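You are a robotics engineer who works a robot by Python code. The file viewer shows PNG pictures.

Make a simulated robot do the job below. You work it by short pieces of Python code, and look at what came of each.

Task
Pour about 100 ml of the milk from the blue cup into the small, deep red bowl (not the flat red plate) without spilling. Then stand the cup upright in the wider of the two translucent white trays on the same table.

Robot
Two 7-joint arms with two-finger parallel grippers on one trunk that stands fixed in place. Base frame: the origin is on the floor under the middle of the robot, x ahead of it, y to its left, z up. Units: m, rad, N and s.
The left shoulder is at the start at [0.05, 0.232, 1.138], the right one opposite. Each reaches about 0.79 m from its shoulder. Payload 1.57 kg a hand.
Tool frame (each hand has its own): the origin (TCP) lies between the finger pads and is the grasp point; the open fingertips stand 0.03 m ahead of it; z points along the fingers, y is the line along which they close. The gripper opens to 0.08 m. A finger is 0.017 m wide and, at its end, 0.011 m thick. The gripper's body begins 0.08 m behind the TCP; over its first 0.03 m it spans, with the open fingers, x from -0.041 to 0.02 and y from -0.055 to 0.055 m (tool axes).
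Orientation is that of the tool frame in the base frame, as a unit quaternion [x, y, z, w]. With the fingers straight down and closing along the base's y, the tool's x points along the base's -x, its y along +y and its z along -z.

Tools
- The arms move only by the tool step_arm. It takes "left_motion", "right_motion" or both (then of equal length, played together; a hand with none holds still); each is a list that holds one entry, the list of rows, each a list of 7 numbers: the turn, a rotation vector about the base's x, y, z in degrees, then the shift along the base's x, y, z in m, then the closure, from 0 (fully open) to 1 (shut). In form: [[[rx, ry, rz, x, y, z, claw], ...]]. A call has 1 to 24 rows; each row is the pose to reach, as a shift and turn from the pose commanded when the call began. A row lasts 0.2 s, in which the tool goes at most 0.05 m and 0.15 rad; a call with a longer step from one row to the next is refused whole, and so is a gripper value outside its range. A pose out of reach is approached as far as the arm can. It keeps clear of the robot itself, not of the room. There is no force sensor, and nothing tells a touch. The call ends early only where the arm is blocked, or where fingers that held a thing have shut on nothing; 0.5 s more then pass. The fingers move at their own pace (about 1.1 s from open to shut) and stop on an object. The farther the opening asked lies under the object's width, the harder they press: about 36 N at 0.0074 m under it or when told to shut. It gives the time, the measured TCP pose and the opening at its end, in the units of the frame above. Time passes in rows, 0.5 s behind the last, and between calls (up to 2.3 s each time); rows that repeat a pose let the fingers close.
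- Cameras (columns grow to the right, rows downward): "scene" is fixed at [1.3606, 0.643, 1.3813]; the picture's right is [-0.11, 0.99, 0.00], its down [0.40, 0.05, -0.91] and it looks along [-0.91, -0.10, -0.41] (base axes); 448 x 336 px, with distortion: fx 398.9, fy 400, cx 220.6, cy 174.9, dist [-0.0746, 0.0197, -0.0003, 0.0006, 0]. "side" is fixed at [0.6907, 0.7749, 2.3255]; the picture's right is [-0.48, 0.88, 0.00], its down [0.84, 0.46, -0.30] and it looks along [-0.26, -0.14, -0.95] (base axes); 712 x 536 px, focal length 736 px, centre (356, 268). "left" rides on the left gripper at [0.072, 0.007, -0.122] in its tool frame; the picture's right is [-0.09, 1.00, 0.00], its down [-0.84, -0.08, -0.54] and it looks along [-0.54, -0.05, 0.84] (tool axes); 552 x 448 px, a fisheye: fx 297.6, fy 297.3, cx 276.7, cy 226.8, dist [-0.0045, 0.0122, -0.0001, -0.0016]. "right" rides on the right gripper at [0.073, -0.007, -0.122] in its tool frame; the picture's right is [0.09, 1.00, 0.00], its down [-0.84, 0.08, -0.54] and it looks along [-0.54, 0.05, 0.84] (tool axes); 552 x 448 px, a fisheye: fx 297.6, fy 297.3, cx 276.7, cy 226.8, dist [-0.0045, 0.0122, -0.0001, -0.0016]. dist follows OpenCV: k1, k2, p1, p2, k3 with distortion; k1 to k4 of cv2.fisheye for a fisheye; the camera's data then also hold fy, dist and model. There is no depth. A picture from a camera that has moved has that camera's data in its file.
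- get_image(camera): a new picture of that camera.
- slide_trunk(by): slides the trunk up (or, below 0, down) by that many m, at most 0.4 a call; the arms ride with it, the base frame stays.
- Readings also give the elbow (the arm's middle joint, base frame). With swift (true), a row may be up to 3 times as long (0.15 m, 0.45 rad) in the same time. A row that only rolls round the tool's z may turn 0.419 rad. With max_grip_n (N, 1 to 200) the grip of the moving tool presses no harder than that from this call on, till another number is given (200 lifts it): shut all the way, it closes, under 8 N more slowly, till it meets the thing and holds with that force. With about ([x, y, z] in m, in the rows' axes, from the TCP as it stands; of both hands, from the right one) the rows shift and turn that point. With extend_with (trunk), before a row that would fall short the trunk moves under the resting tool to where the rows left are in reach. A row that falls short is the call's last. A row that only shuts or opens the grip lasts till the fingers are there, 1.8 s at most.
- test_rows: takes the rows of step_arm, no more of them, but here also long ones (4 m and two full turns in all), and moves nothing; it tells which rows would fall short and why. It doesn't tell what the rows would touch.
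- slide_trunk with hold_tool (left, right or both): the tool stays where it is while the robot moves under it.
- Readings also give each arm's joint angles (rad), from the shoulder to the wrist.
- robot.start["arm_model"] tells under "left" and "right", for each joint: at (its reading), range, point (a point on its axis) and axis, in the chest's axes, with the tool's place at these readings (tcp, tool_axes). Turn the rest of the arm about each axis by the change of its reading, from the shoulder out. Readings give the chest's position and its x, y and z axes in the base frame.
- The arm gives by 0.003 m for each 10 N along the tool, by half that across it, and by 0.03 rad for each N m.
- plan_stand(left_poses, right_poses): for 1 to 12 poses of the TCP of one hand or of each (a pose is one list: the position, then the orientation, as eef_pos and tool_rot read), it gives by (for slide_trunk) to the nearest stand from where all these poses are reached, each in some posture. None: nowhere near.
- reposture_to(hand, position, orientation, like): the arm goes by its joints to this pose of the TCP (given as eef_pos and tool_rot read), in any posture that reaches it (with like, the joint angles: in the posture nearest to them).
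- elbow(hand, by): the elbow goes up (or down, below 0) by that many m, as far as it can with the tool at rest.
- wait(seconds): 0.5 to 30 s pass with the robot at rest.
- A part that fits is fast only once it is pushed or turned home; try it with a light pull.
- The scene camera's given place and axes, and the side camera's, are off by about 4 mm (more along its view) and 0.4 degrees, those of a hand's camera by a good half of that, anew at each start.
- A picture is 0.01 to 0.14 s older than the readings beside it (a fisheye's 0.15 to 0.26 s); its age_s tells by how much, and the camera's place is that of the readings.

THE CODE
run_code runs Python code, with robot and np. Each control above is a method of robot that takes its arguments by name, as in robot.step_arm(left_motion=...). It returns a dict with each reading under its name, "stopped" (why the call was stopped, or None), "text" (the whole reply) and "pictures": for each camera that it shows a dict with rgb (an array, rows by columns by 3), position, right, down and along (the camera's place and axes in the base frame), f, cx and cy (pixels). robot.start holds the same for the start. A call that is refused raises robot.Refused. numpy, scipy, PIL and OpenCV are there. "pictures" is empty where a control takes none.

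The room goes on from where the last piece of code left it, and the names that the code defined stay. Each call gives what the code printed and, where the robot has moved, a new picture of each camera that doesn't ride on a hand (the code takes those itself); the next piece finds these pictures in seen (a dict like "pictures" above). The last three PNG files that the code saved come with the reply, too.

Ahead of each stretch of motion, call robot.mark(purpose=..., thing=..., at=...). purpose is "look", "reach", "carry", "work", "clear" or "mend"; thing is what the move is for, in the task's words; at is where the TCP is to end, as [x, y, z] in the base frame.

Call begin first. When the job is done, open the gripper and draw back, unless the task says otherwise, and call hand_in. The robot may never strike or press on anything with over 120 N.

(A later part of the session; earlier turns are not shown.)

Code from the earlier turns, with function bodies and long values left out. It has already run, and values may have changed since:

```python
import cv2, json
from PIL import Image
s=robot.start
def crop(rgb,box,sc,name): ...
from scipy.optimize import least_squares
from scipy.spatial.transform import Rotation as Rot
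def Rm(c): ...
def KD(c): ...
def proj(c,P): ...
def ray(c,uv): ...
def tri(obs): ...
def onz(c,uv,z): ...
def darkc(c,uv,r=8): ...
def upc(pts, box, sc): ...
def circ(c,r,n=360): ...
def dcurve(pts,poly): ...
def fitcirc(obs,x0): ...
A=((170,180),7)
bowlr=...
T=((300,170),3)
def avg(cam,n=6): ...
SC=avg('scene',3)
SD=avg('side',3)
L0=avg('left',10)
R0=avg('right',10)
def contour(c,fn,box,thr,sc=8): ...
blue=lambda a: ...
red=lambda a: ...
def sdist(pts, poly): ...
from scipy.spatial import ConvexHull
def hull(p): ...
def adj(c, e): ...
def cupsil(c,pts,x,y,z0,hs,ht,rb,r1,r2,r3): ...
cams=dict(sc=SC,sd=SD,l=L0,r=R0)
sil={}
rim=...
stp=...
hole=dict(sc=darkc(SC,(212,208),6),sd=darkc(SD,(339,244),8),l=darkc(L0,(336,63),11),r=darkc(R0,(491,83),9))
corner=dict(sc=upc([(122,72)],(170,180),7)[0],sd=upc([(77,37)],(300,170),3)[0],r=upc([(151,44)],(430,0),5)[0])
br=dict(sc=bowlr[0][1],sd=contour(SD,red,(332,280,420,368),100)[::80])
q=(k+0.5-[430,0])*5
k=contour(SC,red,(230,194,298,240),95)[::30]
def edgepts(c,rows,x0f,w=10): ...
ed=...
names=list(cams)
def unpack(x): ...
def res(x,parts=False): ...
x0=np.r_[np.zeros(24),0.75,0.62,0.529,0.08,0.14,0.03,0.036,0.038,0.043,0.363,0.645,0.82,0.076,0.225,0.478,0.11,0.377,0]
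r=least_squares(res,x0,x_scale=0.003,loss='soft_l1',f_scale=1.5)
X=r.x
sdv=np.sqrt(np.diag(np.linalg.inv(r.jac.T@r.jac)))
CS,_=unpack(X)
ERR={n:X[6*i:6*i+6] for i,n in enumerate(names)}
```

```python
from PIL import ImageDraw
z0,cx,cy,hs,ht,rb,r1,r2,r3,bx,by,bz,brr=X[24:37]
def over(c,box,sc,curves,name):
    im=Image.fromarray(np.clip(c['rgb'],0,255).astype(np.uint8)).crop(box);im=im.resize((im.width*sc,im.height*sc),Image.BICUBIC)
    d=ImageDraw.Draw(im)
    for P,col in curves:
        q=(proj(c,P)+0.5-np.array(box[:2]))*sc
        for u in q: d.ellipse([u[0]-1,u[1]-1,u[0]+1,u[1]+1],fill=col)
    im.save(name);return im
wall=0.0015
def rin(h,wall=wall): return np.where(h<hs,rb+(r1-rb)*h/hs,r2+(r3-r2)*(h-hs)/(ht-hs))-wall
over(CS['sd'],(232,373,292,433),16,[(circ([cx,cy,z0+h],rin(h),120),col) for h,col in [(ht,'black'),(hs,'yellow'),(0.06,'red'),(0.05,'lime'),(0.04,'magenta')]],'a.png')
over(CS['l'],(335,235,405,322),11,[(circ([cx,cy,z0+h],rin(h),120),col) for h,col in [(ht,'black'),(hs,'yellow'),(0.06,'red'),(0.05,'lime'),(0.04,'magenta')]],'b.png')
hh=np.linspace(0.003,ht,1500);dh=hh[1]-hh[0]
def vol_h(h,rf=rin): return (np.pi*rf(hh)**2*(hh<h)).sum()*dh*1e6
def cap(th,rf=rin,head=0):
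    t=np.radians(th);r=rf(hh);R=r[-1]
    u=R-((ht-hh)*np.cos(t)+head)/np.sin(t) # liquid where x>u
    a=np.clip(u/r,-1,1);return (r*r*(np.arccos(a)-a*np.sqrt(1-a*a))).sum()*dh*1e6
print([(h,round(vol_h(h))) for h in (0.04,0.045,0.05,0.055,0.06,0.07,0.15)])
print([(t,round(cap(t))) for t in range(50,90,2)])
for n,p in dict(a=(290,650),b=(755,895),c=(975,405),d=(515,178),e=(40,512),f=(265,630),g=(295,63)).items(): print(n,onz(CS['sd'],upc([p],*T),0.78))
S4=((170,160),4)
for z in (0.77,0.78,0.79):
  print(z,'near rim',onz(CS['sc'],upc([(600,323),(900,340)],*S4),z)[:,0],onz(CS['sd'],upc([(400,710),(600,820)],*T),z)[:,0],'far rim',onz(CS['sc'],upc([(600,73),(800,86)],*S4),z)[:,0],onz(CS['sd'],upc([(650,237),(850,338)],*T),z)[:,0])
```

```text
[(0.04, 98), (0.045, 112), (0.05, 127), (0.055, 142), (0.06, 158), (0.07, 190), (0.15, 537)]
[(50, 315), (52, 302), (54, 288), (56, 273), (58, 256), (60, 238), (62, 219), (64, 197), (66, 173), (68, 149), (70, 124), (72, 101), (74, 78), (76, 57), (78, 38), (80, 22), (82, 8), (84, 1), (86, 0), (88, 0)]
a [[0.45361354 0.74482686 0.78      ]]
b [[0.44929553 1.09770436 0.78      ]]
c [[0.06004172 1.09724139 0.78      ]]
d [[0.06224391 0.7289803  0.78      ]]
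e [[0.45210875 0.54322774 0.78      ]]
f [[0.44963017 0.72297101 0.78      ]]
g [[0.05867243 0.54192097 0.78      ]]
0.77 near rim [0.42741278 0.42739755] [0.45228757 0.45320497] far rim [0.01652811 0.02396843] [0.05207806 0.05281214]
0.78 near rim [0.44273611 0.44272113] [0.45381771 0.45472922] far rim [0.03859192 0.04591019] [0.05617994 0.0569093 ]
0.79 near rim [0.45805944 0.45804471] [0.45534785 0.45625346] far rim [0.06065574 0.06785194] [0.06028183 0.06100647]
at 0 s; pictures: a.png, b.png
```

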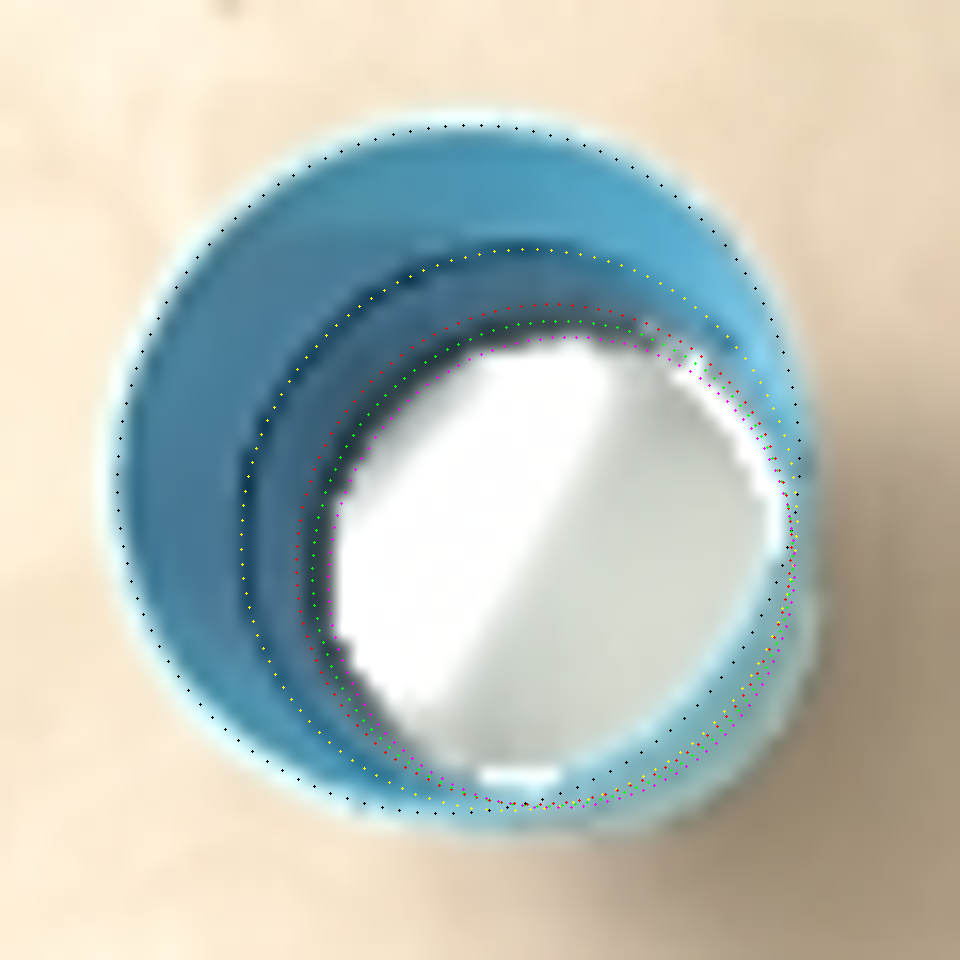

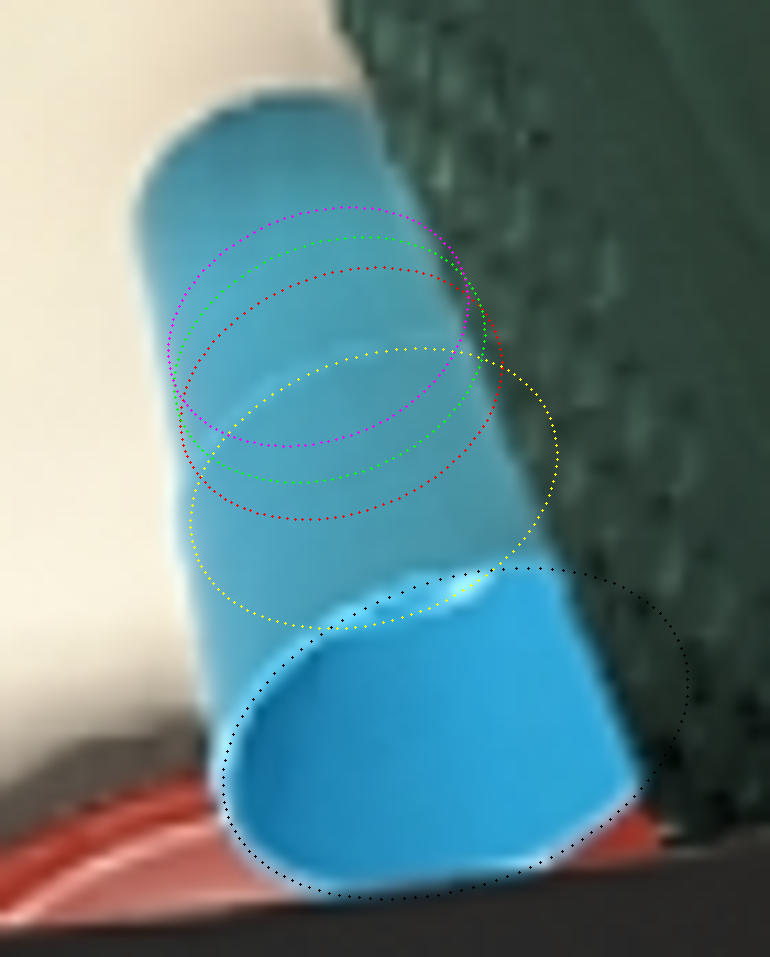

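```python
crop(SD['rgb'],(20,10,330,210),3,'a.png');crop(SC['rgb'],(10,0,250,130),4,'b.png')
from scipy.spatial.transform import Slerp
Z=np.array([0,0,1.])
def az(p): p=np.radians(p);return np.array([np.cos(p),np.sin(p),0])
def toolR(phi,pitch=30,tilt=0):
    a=az(phi);p=np.radians(pitch)
    z=np.cos(p)*a-np.sin(p)*Z;x=np.sin(p)*a+np.cos(p)*Z
    return Rot.from_rotvec(a*np.radians(tilt))*Rot.from_matrix(np.c_[x,np.cross(z,x),z])
cmd=dict(p=np.array(s['left_eef_pos']),R=Rot.from_quat(s['left_tool_rot']))
def mkrows(poses,claw):
    cl=np.broadcast_to(claw,len(poses))
    return [[[*map(float,(R*cmd['R'].inv()).as_rotvec(degrees=True)),*map(float,p-cmd['p']),float(c)] for (p,R),c in zip(poses,cl)]]
HG=0.066
G=np.array([cx,cy,z0+HG])
def pourpose(phi,tilt,lip):
    a=az(phi);rt=np.cross(a,Z);Rt=Rot.from_rotvec(a*np.radians(tilt))
    return lip-Rt.apply(rt*r3+Z*(ht-HG)),toolR(phi,30,tilt)
for phg,php in [(35,60),(35,70),(35,50)]:
    Rg=toolR(phg);pre=G-0.10*Rg.apply(Z)
    lip=np.array([bx,by,bz+0.02])-0.02*np.cross(az(php),Z)
    poses=[((cmd['p']+pre)/2,Slerp([0,1],Rot.concatenate([cmd['R'],Rg]))(0.5)),(pre,Rg),(G,Rg),(G+[0,0,0.12],Rg),(np.r_[pourpose(php,60,lip)[0][:2],0.92],toolR(php)),pourpose(php,60,lip),pourpose(php,85,lip),(np.r_[pourpose(php,60,lip)[0][:2],0.92],toolR(php)),(np.array([0.26,0.87,0.90]),toolR(75)),(np.array([0.26,0.87,0.80]),toolR(75))]
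    t=robot.test_rows(left_motion=mkrows(poses,0));print(t['text'],[k for k in t])
print((toolR(35)*cmd['R'].inv()).as_rotvec(degrees=True),(toolR(35)*cmd['R'].inv()).magnitude())
```

```text
left hand would fall short: row 3, 4, 6, 7, 8 (row 3: joint 1, 2 at its end (1 is at the shoulder); short by 0.099 m and 0.0 rad; another posture of the arm reaches the last pose; with extend_with the robot looks for a place from which the rows are in reach) ['stopped', 'text', 'left hand would fall short', 'pictures']
left hand would fall short: row 3, 4, 6, 7, 8 (row 3: joint 1, 2 at its end (1 is at the shoulder); short by 0.099 m and 0.0 rad; another posture of the arm reaches the last pose; with extend_with the robot looks for a place from which the rows are in reach) ['stopped', 'text', 'left hand would fall short', 'pictures']
left hand would fall short: row 3, 4 (row 3: joint 1, 2 at its end (1 is at the shoulder); short by 0.099 m and 0.0 rad; another posture of the arm reaches the last pose; with extend_with the robot looks for a place from which the rows are in reach) ['stopped', 'text', 'left hand would fall short', 'pictures']
[  73.99126102   23.32935499 -128.15662339] 2.6146806376328096
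at 0 s; pictures: scene, side, a.png, b.png
```

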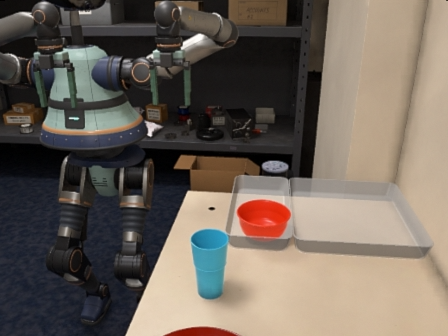

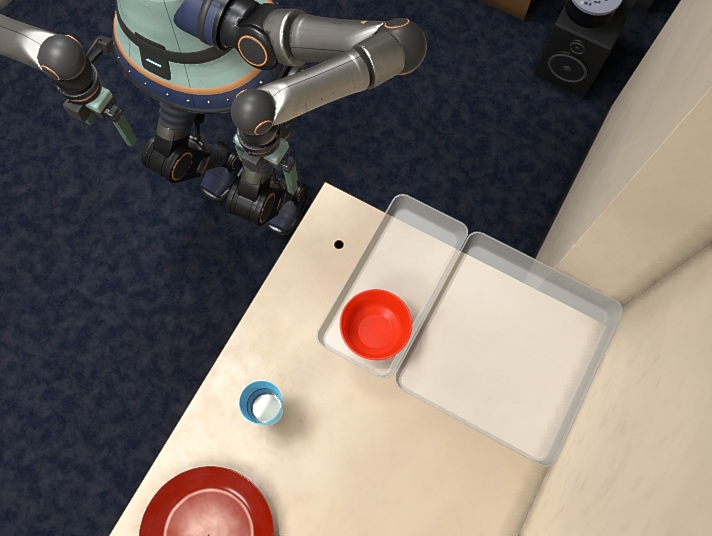

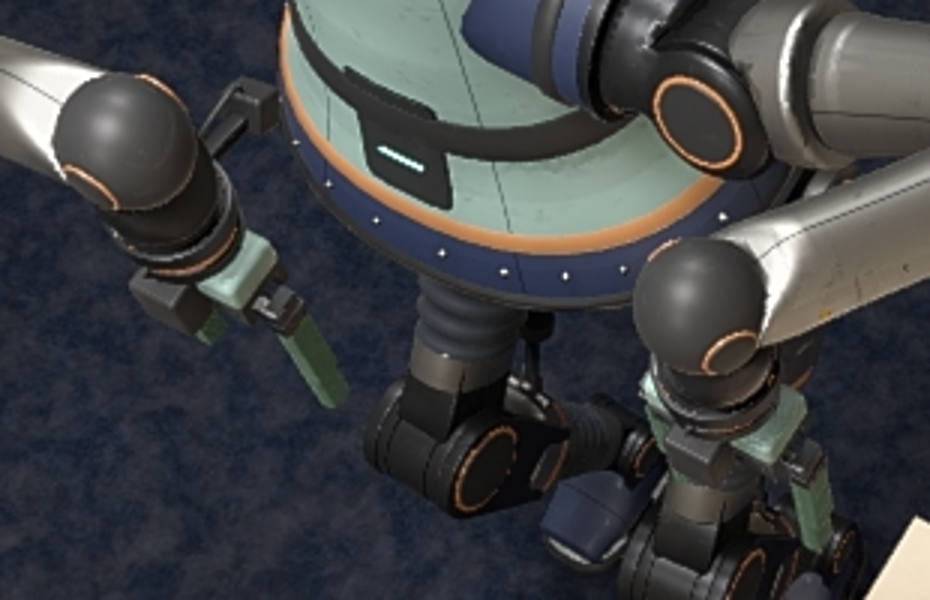

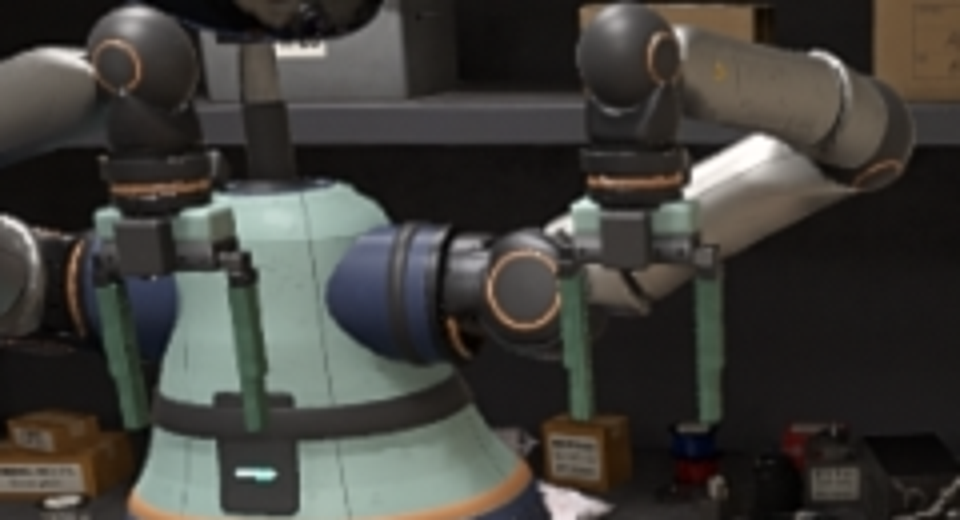

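```python
AM=s['arm_model']['left'];q0=np.array(AM['at']);rng=np.array(AM['range']);PT=np.array(AM['point']);AX=np.array(AM['axis']);AX/=np.linalg.norm(AX,axis=1)[:,None]
chest=np.array(s['chest position'])
def fk(q):
    R=np.eye(3);t=np.zeros(3);pts=[]
    for i in range(7):
        pts.append(R@PT[i]+t+chest)
        Ri=Rot.from_rotvec(AX[i]*(q[i]-q0[i])).as_matrix()
        t=t+R@(PT[i]-Ri@PT[i]);R=R@Ri
    return R@np.array(AM['tcp'])+t+chest,Rot.from_matrix(R@np.array(AM['tool_axes']).T),np.array(pts)
def ik(p,R,qs,w=0.002):
    def f(q):
        a,b,_=fk(q);return np.r_[a-p,0.3*(b*R.inv()).as_rotvec(),w*(q-qs)]
    r=least_squares(f,np.clip(qs,rng[:,0]+1e-3,rng[:,1]-1e-3),bounds=(rng[:,0],rng[:,1]));return r.x,np.linalg.norm(r.fun[:6])
np.set_printoptions(precision=4,suppress=True,linewidth=160)
phg=30;Rg=toolR(phg);pre=G-0.13*Rg.apply(Z)
sols=[]
rs=np.random.RandomState(0)
for i in range(60):
    q,e=ik(pre,Rg,rs.uniform(rng[:,0],rng[:,1]))
    if e<1e-3:sols.append(q)
sols.sort(key=lambda q:np.linalg.norm(q-q0))
for q in sols:print(np.round(q,2),np.round(fk(q)[2][3],3),round(np.linalg.norm(q-q0),2))
```

```text
[ 0.46  1.2  -0.8   1.81  0.09 -1.   -1.66] [0.116 0.5   1.037] 3.38
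[ 0.61  1.24 -0.99  1.81  0.1  -1.   -1.59] [0.123 0.504 1.053] 3.39
[ 0.36  1.16 -0.66  1.81  0.09 -1.01 -1.73] [0.111 0.496 1.022] 3.4
[ 0.72  1.26 -1.12  1.81  0.1  -0.99 -1.54] [0.127 0.506 1.063] 3.41
[ 0.31  1.13 -0.58  1.81  0.08 -1.01 -1.78] [0.108 0.493 1.013] 3.42
[ 0.28  1.11 -0.54  1.81  0.08 -1.01 -1.81] [0.106 0.49  1.007] 3.44
[ 0.82  1.28 -1.25  1.81  0.11 -0.99 -1.49] [0.131 0.507 1.071] 3.45
[ 0.9   1.28 -1.35  1.81  0.11 -0.99 -1.47] [0.134 0.507 1.077] 3.48
[ 0.91  1.28 -1.36  1.81  0.11 -0.99 -1.46] [0.134 0.507 1.078] 3.48
[ 0.21  1.05 -0.42  1.81  0.07 -1.02 -1.89] [0.101 0.482 0.99 ] 3.49
[ 0.99  1.29 -1.46  1.81  0.11 -0.98 -1.43] [0.137 0.508 1.084] 3.53
[ 0.16  0.97 -0.31  1.81  0.06 -1.02 -1.99] [0.096 0.471 0.972] 3.57
[ 0.15  0.96 -0.29  1.81  0.06 -1.02 -2.  ] [0.096 0.469 0.969] 3.59
[ 1.12  1.29 -1.61  1.81  0.12 -0.98 -1.39] [0.141 0.508 1.092] 3.6
[ 0.09  0.75 -0.08  1.81  0.02 -1.03 -2.26] [0.09  0.431 0.924] 3.83
[ 1.52  1.25 -2.09  1.81  0.13 -0.96 -1.24] [0.158 0.505 1.122] 3.9
[ 0.7  -0.4   1.1   1.81 -0.13 -0.93  2.36] [0.236 0.132 0.93 ] 4.06
[ 0.7  -0.4   1.1   1.81 -0.13 -0.93  2.36] [0.236 0.132 0.93 ] 4.06
[ 0.7  -0.4   1.1   1.81 -0.14 -0.93  2.36] [0.236 0.132 0.93 ] 4.06
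[ 0.7  -0.4   1.1   1.81 -0.14 -0.93  2.36] [0.236 0.132 0.93 ] 4.06
[ 0.7  -0.4   1.1   1.81 -0.14 -0.93  2.36] [0.236 0.132 0.93 ] 4.06
[ 0.33 -0.09  0.62  1.81 -0.11 -0.99  2.95] [0.162 0.216 0.864] 4.06
[ 0.31 -0.06  0.58  1.81 -0.1  -0.99  3.  ] [0.156 0.225 0.862] 4.07
[ 0.31 -0.06  0.58  1.81 -0.1  -0.99  3.  ] [0.156 0.225 0.862] 4.07
[ 0.1   0.55  0.09  1.81 -0.01 -1.03 -2.5 ] [0.094 0.386 0.89 ] 4.1
[ 1.75  1.19 -2.39  1.81  0.13 -0.95 -1.11] [0.173 0.499 1.145] 4.11
[ 0.1   0.5   0.13  1.81 -0.02 -1.03 -2.56] [0.096 0.373 0.883] 4.16
[ 1.48 -0.4   2.04  1.81 -0.08 -0.84  1.39] [0.327 0.132 1.104] 4.2
[ 1.59 -0.34  2.18  1.81 -0.07 -0.83  1.22] [0.334 0.148 1.132] 4.22
[ 0.2   0.15  0.4   1.81 -0.07 -1.02 -3.  ] [0.126 0.282 0.857] 4.66
at 0 s; pictures: none, as the robot has not moved
```

```python
qpre,_=ik(pre,Rg,np.array([0.82,1.28,-1.25,1.81,0.11,-0.99,-1.49]))
for t in np.linspace(0,1,11):
    p,R,pts=fk(q0+(qpre-q0)*t);print(round(t,1),p,R.apply(Z).round(2),pts[3],pts[5])
def interp(a,b,n): 
    sl=Slerp([0,1],Rot.concatenate([a[1],b[1]]));return [(a[0]+(b[0]-a[0])*t,sl(t)) for t in np.linspace(0,1,n+1)[1:]]
def sim(poses,q):
    for a,b in zip(poses[:-1],poses[1:]):
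        for p,R in interp(a,b,6): q,e=ik(p,R,q)
        print(b[0].round(3),q.round(2),round(e,4),'elb',fk(q)[2][3].round(2),'wr',fk(q)[2][5].round(2))
for php in (50,65,80):
    print(php)
    lip=np.array([bx,by,bz+0.02])-0.02*np.cross(az(php),Z)
    sim([(pre,Rg),(G,Rg),(G+[0,0,0.12],Rg),(np.r_[pourpose(php,60,lip)[0][:2],0.92],toolR(php)),pourpose(php,60,lip),pourpose(php,82,lip),(np.r_[pourpose(php,60,lip)[0][:2],0.92],toolR(php)),(np.array([0.26,0.87,0.90]),toolR(75)),(np.array([0.26,0.87,0.80]),toolR(75))],qpre)
```

```text
0.0 [0.2792 0.3718 1.1243] [-0. -0. -1.] [0.03   0.4948 1.2677] [0.2792 0.3719 1.3343]
0.1 [0.3101 0.4116 1.0969] [ 0.09  0.05 -0.99] [0.0314 0.5048 1.2454] [0.2906 0.4008 1.3057]
0.2 [0.3369 0.4497 1.0672] [ 0.17  0.12 -0.98] [0.035  0.5129 1.2228] [0.3019 0.4239 1.2726]
0.3 [0.3605 0.4838 1.0362] [ 0.23  0.21 -0.95] [0.0408 0.519  1.2002] [0.3132 0.4405 1.2361]
0.4 [0.3823 0.5118 1.0051] [ 0.28  0.29 -0.92] [0.0486 0.5231 1.1781] [0.3242 0.4503 1.1973]
0.5 [0.4036 0.532  0.9752] [ 0.33  0.38 -0.87] [0.0584 0.5252 1.1567] [0.3349 0.4531 1.1573]
0.6 [0.4259 0.5429 0.9476] [ 0.39  0.45 -0.81] [0.0701 0.5253 1.1363] [0.3448 0.4492 1.1171]
0.7 [0.4499 0.5433 0.9229] [ 0.46  0.5  -0.74] [0.0833 0.5234 1.1174] [0.3535 0.4392 1.0778]
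0.8 [0.4753 0.5321 0.9014] [ 0.55  0.52 -0.66] [0.0981 0.5197 1.1   ] [0.3605 0.4239 1.04  ]
0.9 [0.5011 0.5087 0.8829] [ 0.65  0.5  -0.58] [0.114  0.5142 1.0846] [0.3653 0.4044 1.0045]
1.0 [0.5252 0.473  0.8666] [ 0.75  0.43 -0.5 ] [0.1308 0.507  1.0711] [0.3677 0.382  0.9715]
50
[0.623 0.529 0.802] [ 0.9   0.93 -1.28  1.08  0.11 -0.6  -1.61] 0.0 elb [0.2  0.45 1.02] wr [0.47 0.44 0.91]
[0.623 0.529 0.922] [ 1.1   1.1  -1.27  1.35  0.41 -0.8  -1.89] 0.0 elb [0.19 0.48 1.07] wr [0.47 0.44 1.03]
[0.276 0.72  0.92 ] [ 1.03  2.06 -1.71  1.84  0.03 -0.51 -1.15] 0.0 elb [-0.05  0.5   1.2 ] wr [0.16 0.58 1.02]
[0.276 0.72  0.827] [ 0.8   1.54 -1.77  1.62 -0.04 -1.31 -1.73] 0.0 elb [0.07 0.52 1.12] wr [0.23 0.52 0.88]
[0.28  0.717 0.863] [ 0.82  1.51 -1.77  1.63 -0.09 -1.52 -2.09] 0.0 elb [0.08 0.52 1.11] wr [0.24 0.51 0.88]
[0.276 0.72  0.92 ] [ 1.17  2.07 -1.78  1.84  0.1  -0.52 -1.3 ] 0.0 elb [-0.07  0.5   1.18] wr [0.16 0.58 1.02]
[0.26 0.87 0.9 ] [ 1.12  1.71 -1.75  1.15  0.5  -0.55 -1.39] 0.0 elb [0.03 0.53 1.14] wr [0.21 0.69 1.  ]
[0.26 0.87 0.8 ] [ 0.9   1.44 -1.94  0.86  0.25 -0.42 -0.79] 0.0 elb [0.09 0.52 1.1 ] wr [0.21 0.69 0.9 ]
65
[0.623 0.529 0.802] [ 0.9   0.93 -1.28  1.08  0.11 -0.6  -1.61] 0.0 elb [0.2  0.45 1.02] wr [0.47 0.44 0.91]
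[0.623 0.529 0.922] [ 1.1   1.1  -1.27  1.35  0.41 -0.8  -1.89] 0.0 elb [0.19 0.48 1.07] wr [0.47 0.44 1.03]
[0.26  0.695 0.92 ] [ 0.91  2.02 -1.6   2.    0.19 -0.91 -1.08] 0.0 elb [-0.04  0.5   1.2 ] wr [0.18 0.53 1.02]
[0.26  0.695 0.827] [ 0.74  1.46 -1.62  1.64  0.19 -1.57 -1.78] 0.0 elb [0.08 0.52 1.1 ] wr [0.27 0.49 0.88]
[0.265 0.693 0.863] [ 0.79  1.42 -1.64  1.61  0.12 -1.76 -2.14] 0.0 elb [0.1  0.52 1.09] wr [0.28 0.48 0.88]
[0.26  0.695 0.92 ] [ 1.06  2.03 -1.68  2.    0.2  -0.92 -1.16] 0.0 elb [-0.05  0.5   1.19] wr [0.18 0.53 1.02]
[0.26 0.87 0.9 ] [ 1.02  1.71 -1.68  1.15  0.5  -0.54 -1.37] 0.0 elb [0.03 0.53 1.15] wr [0.21 0.69 1.  ]
[0.26 0.87 0.8 ] [ 0.83  1.44 -1.85  0.86  0.25 -0.42 -0.81] 0.0 elb [0.09 0.52 1.09] wr [0.21 0.69 0.9 ]
80
[0.623 0.529 0.802] [ 0.9   0.93 -1.28  1.08  0.11 -0.6  -1.61] 0.0 elb [0.2  0.45 1.02] wr [0.47 0.44 0.91]
[0.623 0.529 0.922] [ 1.1   1.1  -1.27  1.35  0.41 -0.8  -1.89] 0.0 elb [0.19 0.48 1.07] wr [0.47 0.44 1.03]
[0.251 0.666 0.92 ] [ 0.89  1.92 -1.5   2.08  0.36 -1.3  -1.02] 0.0 elb [-0.01  0.51  1.19] wr [0.22 0.49 1.02]
[0.251 0.666 0.827] [ 0.78  1.36 -1.56  1.58  0.39 -1.79 -1.77] 0.0 elb [0.11 0.51 1.08] wr [0.31 0.47 0.88]
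[0.256 0.666 0.863] [ 0.85  1.3  -1.61  1.52  0.32 -1.97 -2.15] 0.0 elb [0.12 0.51 1.07] wr [0.33 0.47 0.88]
[0.251 0.666 0.92 ] [ 1.01  1.92 -1.59  2.08  0.35 -1.32 -1.06] 0.0 elb [-0.02  0.51  1.18] wr [0.22 0.49 1.02]
[0.26 0.87 0.9 ] [ 0.97  1.71 -1.64  1.15  0.5  -0.54 -1.35] 0.0 elb [0.03 0.53 1.15] wr [0.21 0.69 1.  ]
[0.26 0.87 0.8 ] [ 0.79  1.44 -1.8   0.86  0.25 -0.42 -0.82] 0.0 elb [0.09 0.52 1.09] wr [0.21 0.69 0.9 ]
at 0 s; pictures: none, as the robot has not moved
```

```python
phg=32;Rg=toolR(phg);pre=G-0.135*Rg.apply(Z)
qpre,_=ik(pre,Rg,np.array([0.72,1.26,-1.12,1.81,0.1,-0.99,-1.54]))
robot.mark(purpose='reach',thing='blue cup',at=[float(v) for v in G])
o=robot.reposture_to(hand='left',position=pre.tolist(),orientation=Rg.as_quat().tolist(),like=qpre.tolist())
print(o['text']);print(pre,Rg.as_quat())
cmd=dict(p=pre.copy(),R=Rg)
L1=avg('left',8);crop(L1['rgb'],(0,0,552,448),2,'a.png')
print({a:b for a,b in L1.items() if a!='rgb'})
```

```text
time: 3.3
left_eef_pos: [0.5223, 0.4676, 0.8691]
left_tool_rot: [0.832, 0.238, 0.481, -0.139]
left_opening: 0.0803
left_joint angles: [0.679, 1.23, -1.068, 1.833, 0.098, -1.066, -1.546]
left_elbow: [0.1297, 0.504, 1.0544]
right_eef_pos: [0.3408, 0.0674, 1.128]
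right_tool_rot: [0.0, 1.0, 0.0, 0.0]
right_opening: 0.0799
right_joint angles: [1.957, -0.024, -1.314, 1.438, -1.208, 1.848, -1.578]
right_elbow: [0.3201, -0.2042, 1.2526]
trunk travel left (down, up): [-0.307, 0.136]
chest position: [0.0004, -0.0013, 1.1371]
chest axes: [[1.0, 0.0, 0.0], [0.0, 1.0, 0.0], [0.0, 0.0, 1.0]]
[0.5236 0.4674 0.8691] [ 0.8325  0.2387  0.4806 -0.1378]
{'position': array([0.4689, 0.4254, 0.992 ]), 'right': array([ 0.4896, -0.8682, -0.08  ]), 'down': array([-0.7929, -0.4053, -0.4549]), 'along': array([ 0.3626,  0.2862, -0.8869]), 'f': 297.6, 'cx': 276.7, 'cy': 226.8, 'fy': 297.3, 'dist': array([-0.0045,  0.0122, -0.0001, -0.0016]), 'model': 'fisheye', 'age_s': 0.202, 'sd': np.float64(7.63896927411214)}
at 3 s; pictures: scene, side, a.png
```

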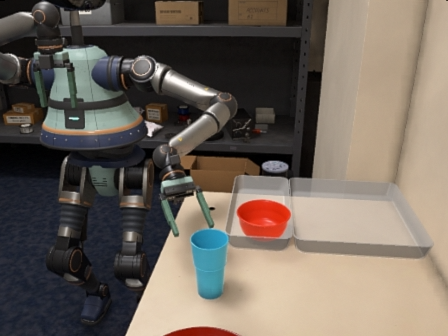

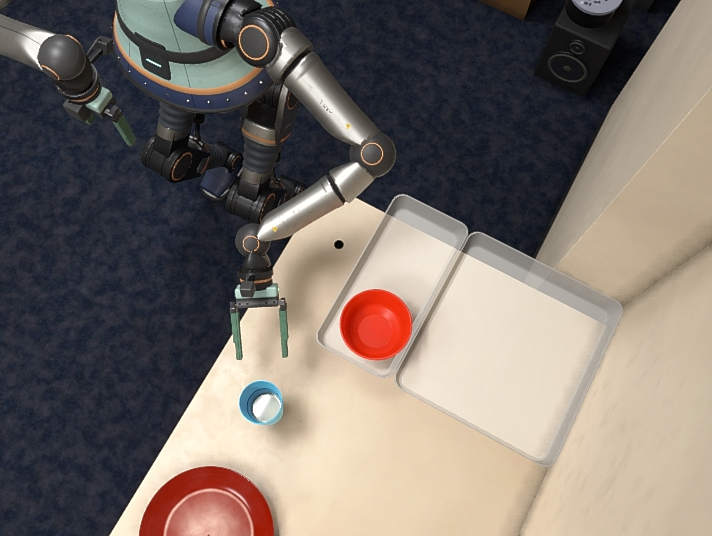

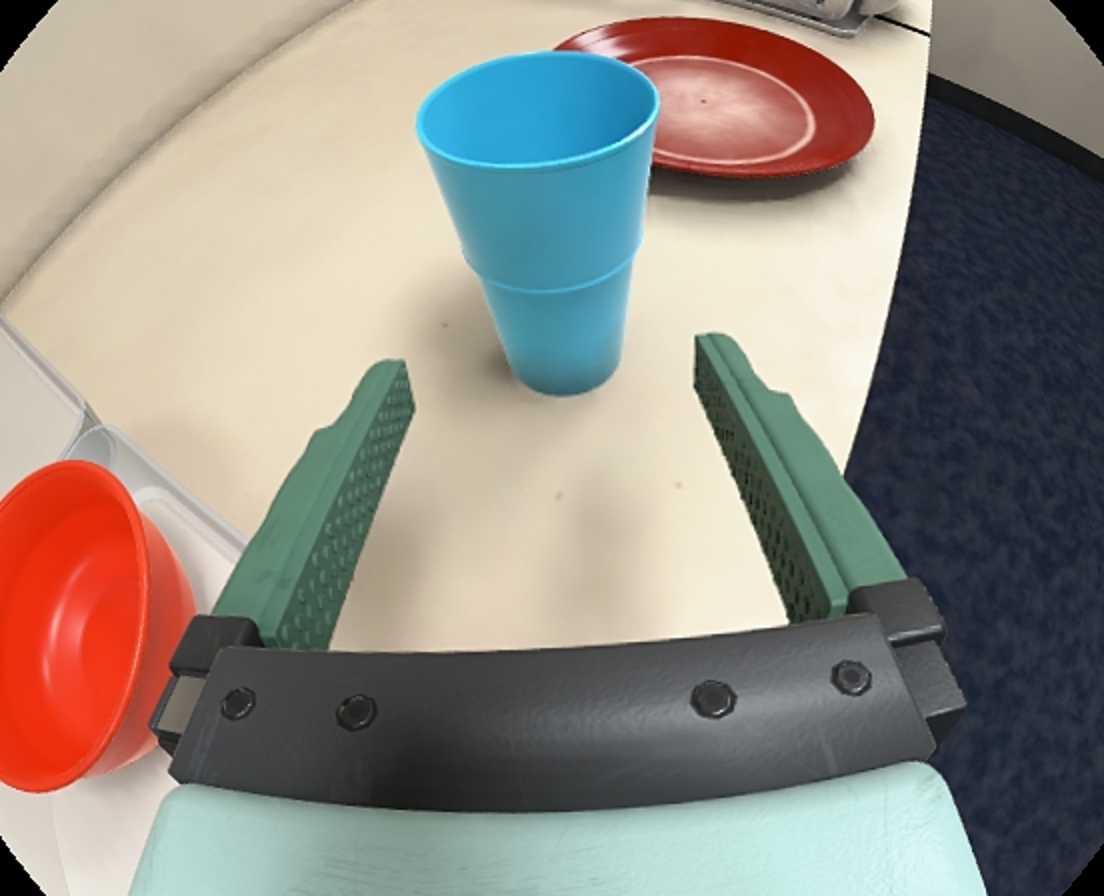

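```python
L1=avg('left',10);print(L1['sd'])
c1=adj(L1,ERR['l'])
over(c1,(200,15,340,205),6,[(circ([cx,cy,z0+h],r_,120),'red') for h,r_ in [(ht,r3),(hs,r2),(0.002,rb)]],'a.png')
over(c1,(0,220,120,410),6,[(circ([bx,by,bz],brr,180),'blue')],'b.png')
pm=np.array(o['left_eef_pos']);Rmm=Rot.from_quat(o['left_tool_rot'])
over(c1,(150,150,420,260),4,[(pm+Rmm.apply([[x,y,0.03] for x in (-0.0085,0,0.0085) for y in (-0.051,-0.04,0.04,0.051)]),'red')],'c.png')
```

```text
6.321789071283905
at 3 s; pictures: a.png, b.png, c.png
```

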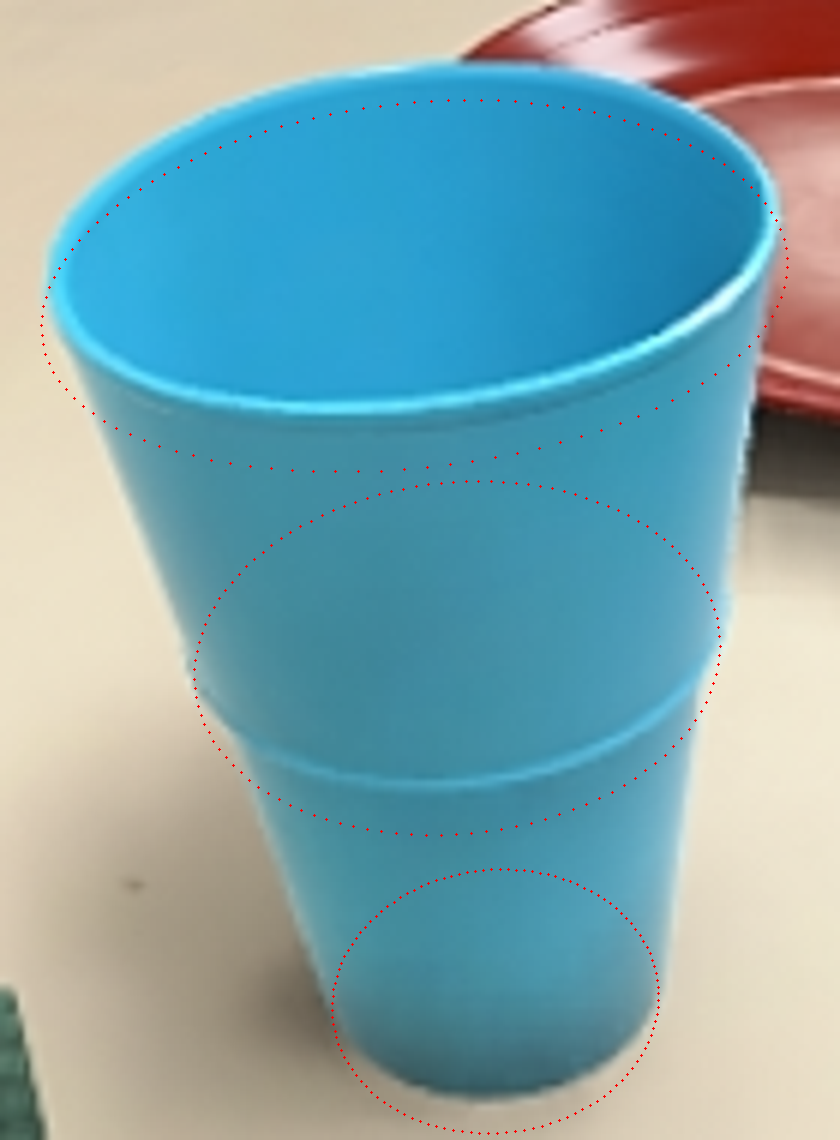

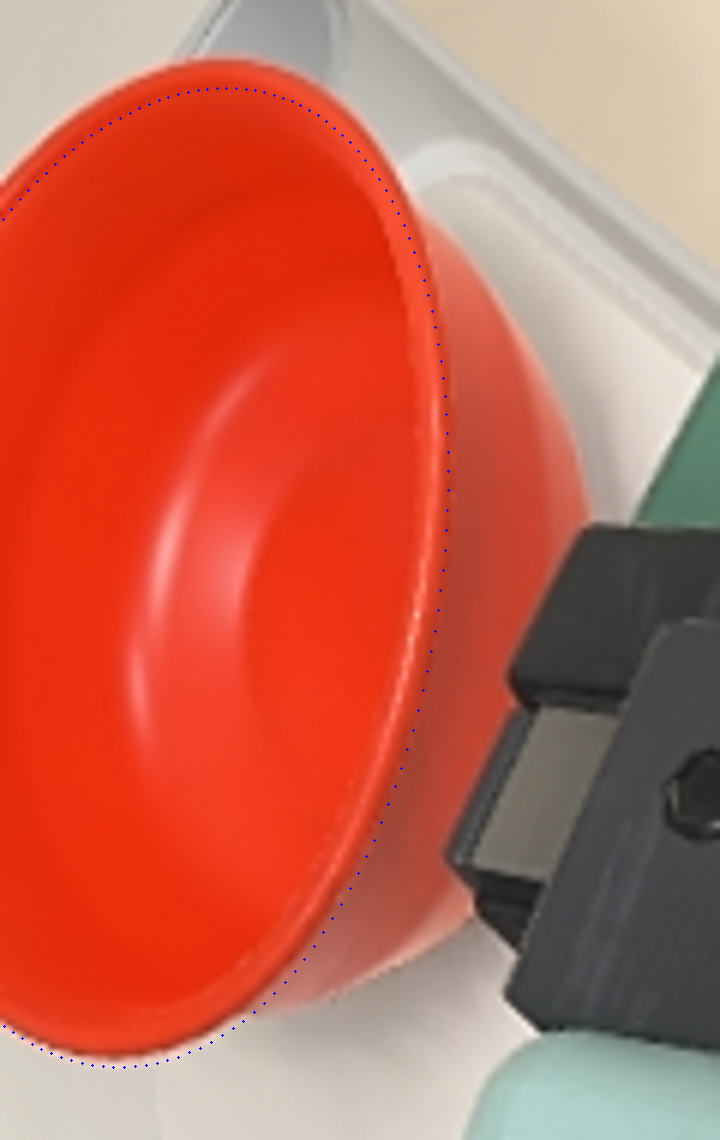

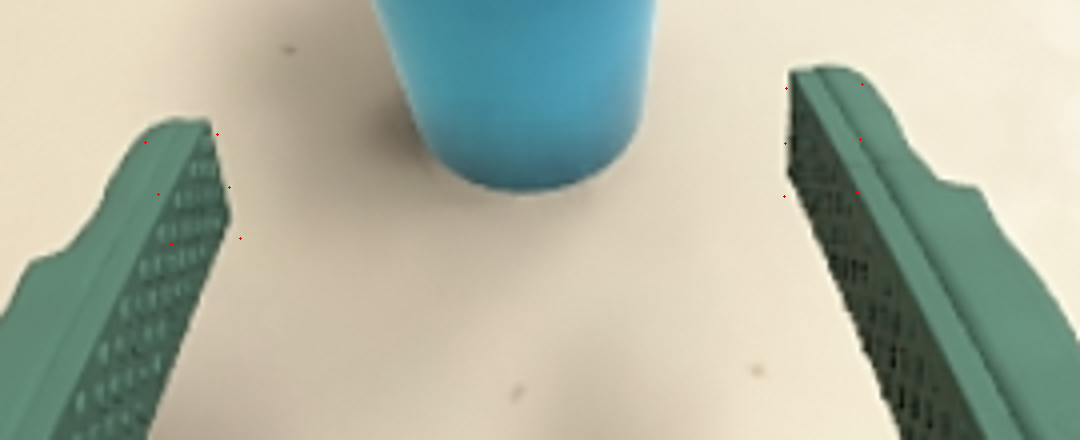

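```python
SC1=avg('scene',2);SD1=avg('side',2)
tips=lambda p,R,g=0.04:p+R.apply([[x,y,0.03] for x in (-0.0085,0.0085) for y in (-g-0.011,-g,g,g+0.011)])
over(adj(SC1,ERR['sc']),(150,170,230,245),12,[(tips(pm,Rmm),'red')],'a.png')
over(adj(SD1,ERR['sd']),(222,290,302,370),12,[(tips(pm,Rmm),'red')],'b.png')
over(adj(R0,ERR['r']),(150,150,420,260),4,[(tips(np.array(s['right_eef_pos']),Rot.from_quat(s['right_tool_rot'])),'red')],'c.png')
print(Rmm.inv().apply(L1['position']-pm),Rmm.inv().apply(Rm(L1)))
Rs=Rot.from_quat(s['left_tool_rot']);print(Rs.inv().apply(L0['position']-s['left_eef_pos']),Rs.inv().apply(Rm(L0)))
```

```text
[ 0.0728  0.0072 -0.1199] [[-0.0897  0.9959 -0.0003]
 [-0.8367 -0.0755 -0.5423]
 [-0.5401 -0.0484  0.8402]]
[ 0.0711  0.0083 -0.1212] [[-0.0926  0.9957 -0.0004]
 [-0.837  -0.078  -0.5415]
 [-0.5393 -0.0499  0.8407]]
at 3 s; pictures: a.png, b.png, c.png
```

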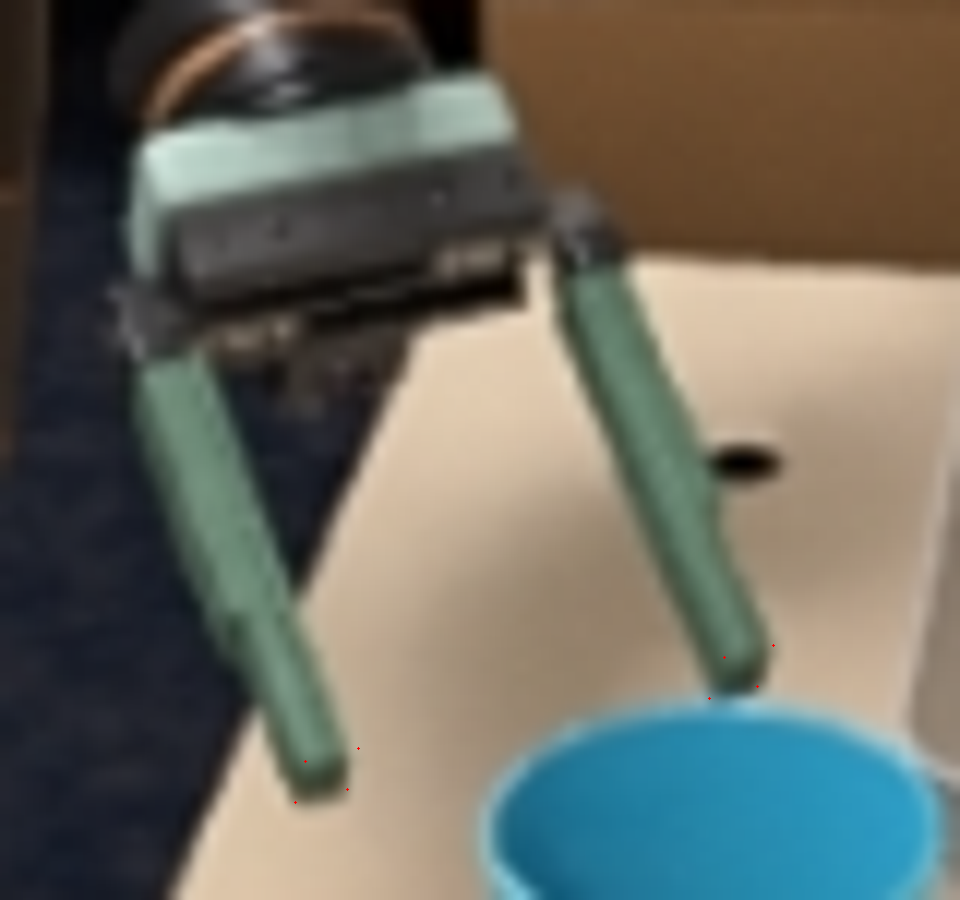

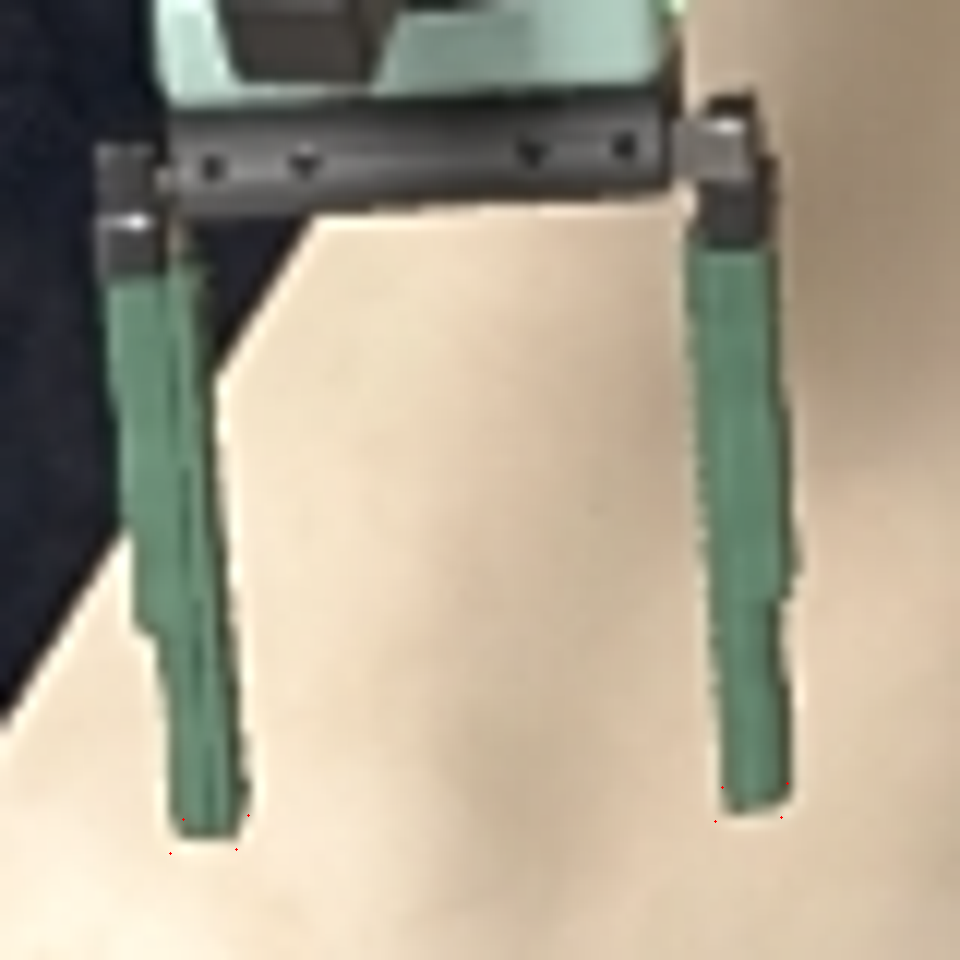

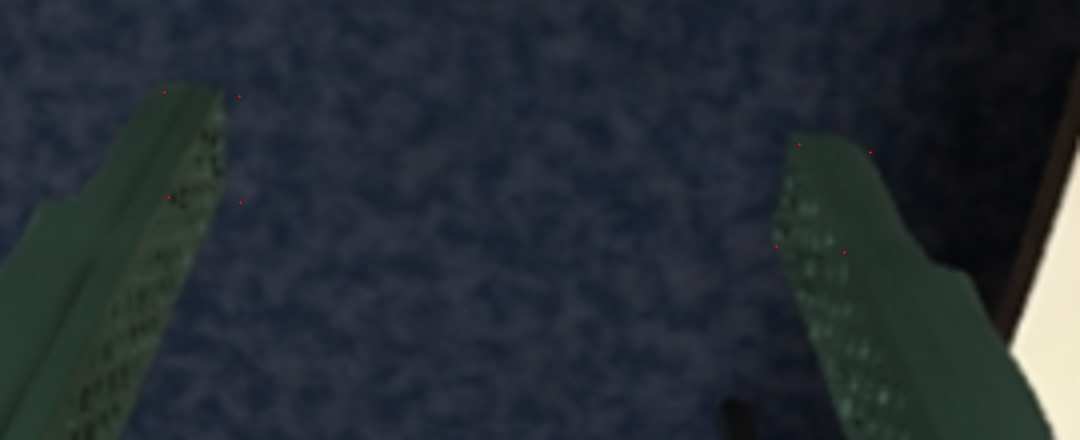

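```python
k=contour(L1,blue,(200,15,340,205),25)[::60];q=(k+0.5-[200,15])*6
sil['l1']=k[~((q[:,0]>430)&(q[:,1]<520))]
rim['l1']=upc([(62,300),(150,380),(250,403),(350,408),(500,392),(620,360),(720,302)],(200,15),6)
stp['l1']=upc([(270,750),(350,777),(440,785),(540,772),(620,742),(680,698)],(200,15),6)
k=contour(L1,red,(0,220,120,410),95)[::40];q=(k+0.5-[0,220])*6
br['l1']=np.r_[k[(q[:,0]>15)&((q[:,1]<180)|((q[:,1]>1020)&(q[:,0]<240)))],upc([(447,450),(430,640),(375,820)],(0,220),6)]
ed['l1']=edgepts(dict(rgb=255-L1['rgb']),[70,110,150,190,225],lambda y:np.interp(y,[40,100,170,235],[464,456,442,424]))
MNT=dict(L1);MNT.update(position=np.array([0.072,0.007,-0.122]),right=np.array([-0.092,0.9958,0]),down=np.array([-0.8369,-0.0773,-0.5419]),along=np.array([-0.5396,-0.0499,0.8404]))
tipP=np.array([[0.0085,-0.0402,0.03],[-0.0085,-0.0402,0.03],[0.0085,0.0402,0.03],[-0.0085,0.0402,0.03]])
tipU=upc([(209,119),(231,218),(790,71),(788,173)],(150,150),4)
def unpack2(x):
    cs={n:adj(cams[n],x[6*i:6*i+6]) for i,n in enumerate(names)}
    cs['l']=adj(L0,x[12:18]+x[42:48]);cs['l1']=adj(L1,x[12:18]+x[48:54]);return cs,x[24:42]
def res2(x,parts=False):
    cs,y=unpack2(x);z0,cx,cy,hs,ht,rb,r1,r2,r3,bx,by,bz,brr,hx,hy,kx,ky,ka=y
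    o={}
    for n,c in cs.items():
        o['sil'+n]=cupsil(c,sil[n],cx,cy,z0,hs,ht,rb,r1,r2,r3)/0.8
        if n in rim:
            o['rim'+n]=sdist(rim[n],hull(proj(c,circ([cx,cy,z0+ht],r3-0.0008,120))))/0.5
            o['stp'+n]=sdist(stp[n],hull(proj(c,circ([cx,cy,z0+hs],r2,120))))/0.5
        if n in hole:o['hole'+n]=(proj(c,[hx,hy,z0])[0]-hole[n])/0.25
        if n in corner:o['cor'+n]=(proj(c,[kx,ky,z0])[0]-corner[n])/0.6
        o['br'+n]=sdist(br[n],hull(proj(c,circ([bx,by,bz],brr,120))))/(0.7 if n!='l1' else 2)
        p=onz(c,ed[n],z0);o['ed'+n]=(p[:,1]-ky-ka*(p[:,0]-kx))/(np.linalg.norm(p-c['position'],axis=1)/c['f'])/0.7
    for i,n in enumerate(names):
        k=1 if i<2 else 0.6
        o['pr'+n]=x[6*i:6*i+6]/(k*np.array([.003,.003,.005,.006,.006,.006]))
    o['pp']=x[42:54]/np.tile([.001,.001,.001,.002,.002,.002],2)
    o['tip']=(proj(adj(MNT,x[12:18]),tipP)-tipU).ravel()/1.5
    return o if parts else np.concatenate(list(o.values()))
r=least_squares(res2,np.r_[X,np.zeros(12)],x_scale=0.003,loss='soft_l1',f_scale=2)
X2=r.x;print(np.round(X2[:24].reshape(4,6),4),X2[42:]);sdv=np.sqrt(np.diag(np.linalg.inv(r.jac.T@r.jac)))
for n,v,s_ in zip('z0,cx,cy,hs,ht,rb,r1,r2,r3,bx,by,bz,brr,hx,hy,kx,ky,ka'.split(','),X2[24:],sdv[24:]):print(n,round(v,4),round(s_,4))
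print({k:round(float(np.sqrt(np.mean(v**2))),2) for k,v in res2(X2,True).items()})
CS,_=unpack2(X2);ERR={n:X2[6*i:6*i+6] for i,n in enumerate(names)}
z0,cx,cy,hs,ht,rb,r1,r2,r3,bx,by,bz,brr=X2[24:37]
MN=adj(MNT,ERR['l'])
Gc=Rm(CS['l1'])@(np.array([cx,cy,z0+HG])-CS['l1']['position']);print('grasp pt in tool via cam',Gc@Rm(MN)+MN['position'],'via cmd',Rg.inv().apply(np.array([cx,cy,z0+HG])-pre))
over(CS['l1'],(200,15,340,205),6,[(circ([cx,cy,z0+h],r_,120),'red') for h,r_ in [(ht,r3),(hs,r2),(hs,r1),(0.002,rb)]],'a.png')
```

```text
[[ 0.0001  0.0028 -0.002  -0.0089 -0.0039 -0.0019]
 [-0.0006  0.0004 -0.0012 -0.0011  0.0011 -0.0031]
 [ 0.      0.0011  0.0014 -0.0046  0.0028 -0.    ]
 [ 0.0013  0.0012  0.0012 -0.0016 -0.0005  0.0022]] [-0.0003  0.0005 -0.0002 -0.0013 -0.0004 -0.002  -0.0004  0.0009 -0.     -0.0006  0.0007  0.002 ]
z0 0.7371 0.0019
cx 0.6262 0.0013
cy 0.5299 0.001
hs 0.0867 0.0007
ht 0.1492 0.0007
rb 0.029 0.0003
r1 0.0352 0.0004
r2 0.0367 0.0003
r3 0.0426 0.0002
bx 0.3666 0.0011
by 0.6465 0.0012
bz 0.8132 0.0017
brr 0.0759 0.0003
hx 0.2276 0.0012
hy 0.4778 0.0011
kx 0.1077 0.0016
ky 0.3736 0.0013
ka -0.0001 0.0021
{'silsc': 0.35, 'rimsc': 0.51, 'stpsc': 0.49, 'holesc': 0.23, 'corsc': 0.5, 'brsc': 0.25, 'edsc': 0.08, 'silsd': 0.22, 'holesd': 0.28, 'corsd': 0.71, 'brsd': 0.17, 'edsd': 0.13, 'sill': 0.27, 'riml': 0.6, 'stpl': 0.59, 'holel': 0.11, 'brl': 0.16, 'edl': 0.2, 'silr': 0.27, 'rimr': 0.62, 'stpr': 0.4, 'holer': 0.1, 'corr': 0.28, 'brr': 0.39, 'edr': 0.3, 'sill1': 0.57, 'riml1': 0.99, 'stpl1': 0.47, 'brl1': 0.3, 'edl1': 0.16, 'prsc': 0.79, 'prsd': 0.27, 'prl': 0.69, 'prr': 0.53, 'pp': 0.58, 'tip': 0.62}
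grasp pt in tool via cam [0.0034 0.002  0.1364] via cmd [0.003  0.0013 0.1371]
at 3 s; pictures: a.png
```

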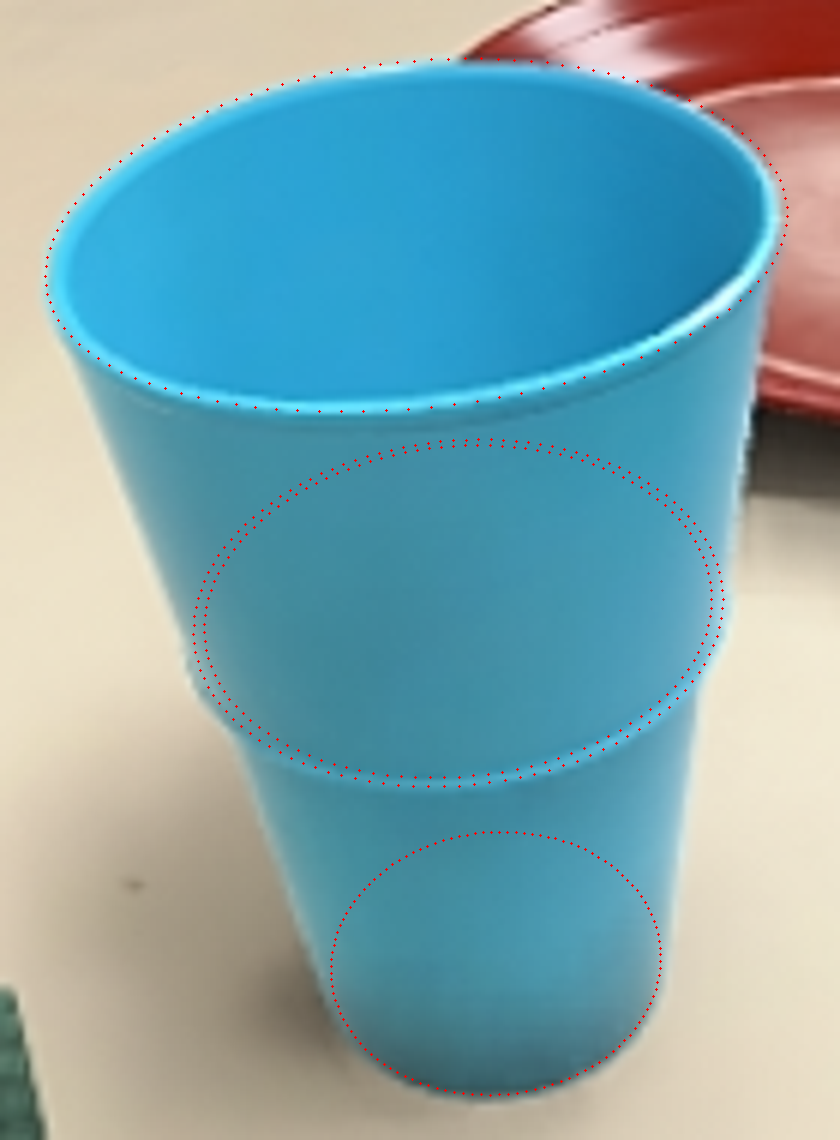

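```python
HG=0.065
G=np.array([cx,cy,z0+HG])+0.0004*Rg.apply([0,1,0])
def ease(n): t=np.linspace(0,1,n+1)[1:];return t*t*(3-2*t)
def go(poses,claw,**kw):
    global cmd
    o=robot.step_arm(left_motion=mkrows(poses,claw),**kw)
    cmd=dict(p=np.array(poses[-1][0]),R=poses[-1][1])
    print('stopped',o['stopped'],'t',o['time'],'pos',o['left_eef_pos'],'cmd',cmd['p'],'roterr',(Rot.from_quat(o['left_tool_rot'])*cmd['R'].inv()).as_rotvec(degrees=True),'open',o['left_opening'],'\nq',o['left_joint angles'],'elbow',o['left_elbow'],'chest',o['chest position'])
    if o['stopped'] or 'short' in o['text']:print(o['text'])
    return o
poses=[(pre+(G-pre)*t,Rg) for t in ease(8)]
print(robot.test_rows(left_motion=mkrows(poses,0))['text'])
robot.mark(purpose='reach',thing='blue cup',at=G.tolist())
o=go(poses,0)
L2=avg('left',8);crop(L2['rgb'],(0,0,552,448),2,'a.png')
```

```text
every row is in reach
stopped None t 5.4 pos [0.6264, 0.5305, 0.8027] cmd [0.6264 0.5296 0.8021] roterr [-0.0214 -0.0727 -0.1056] open 0.0803 
q [0.82, 0.876, -1.091, 1.054, 0.091, -0.642, -1.71] elbow [0.2077, 0.4465, 1.0072] chest [0.0003, -0.0013, 1.1371]
at 5 s; pictures: scene, side, a.png
```

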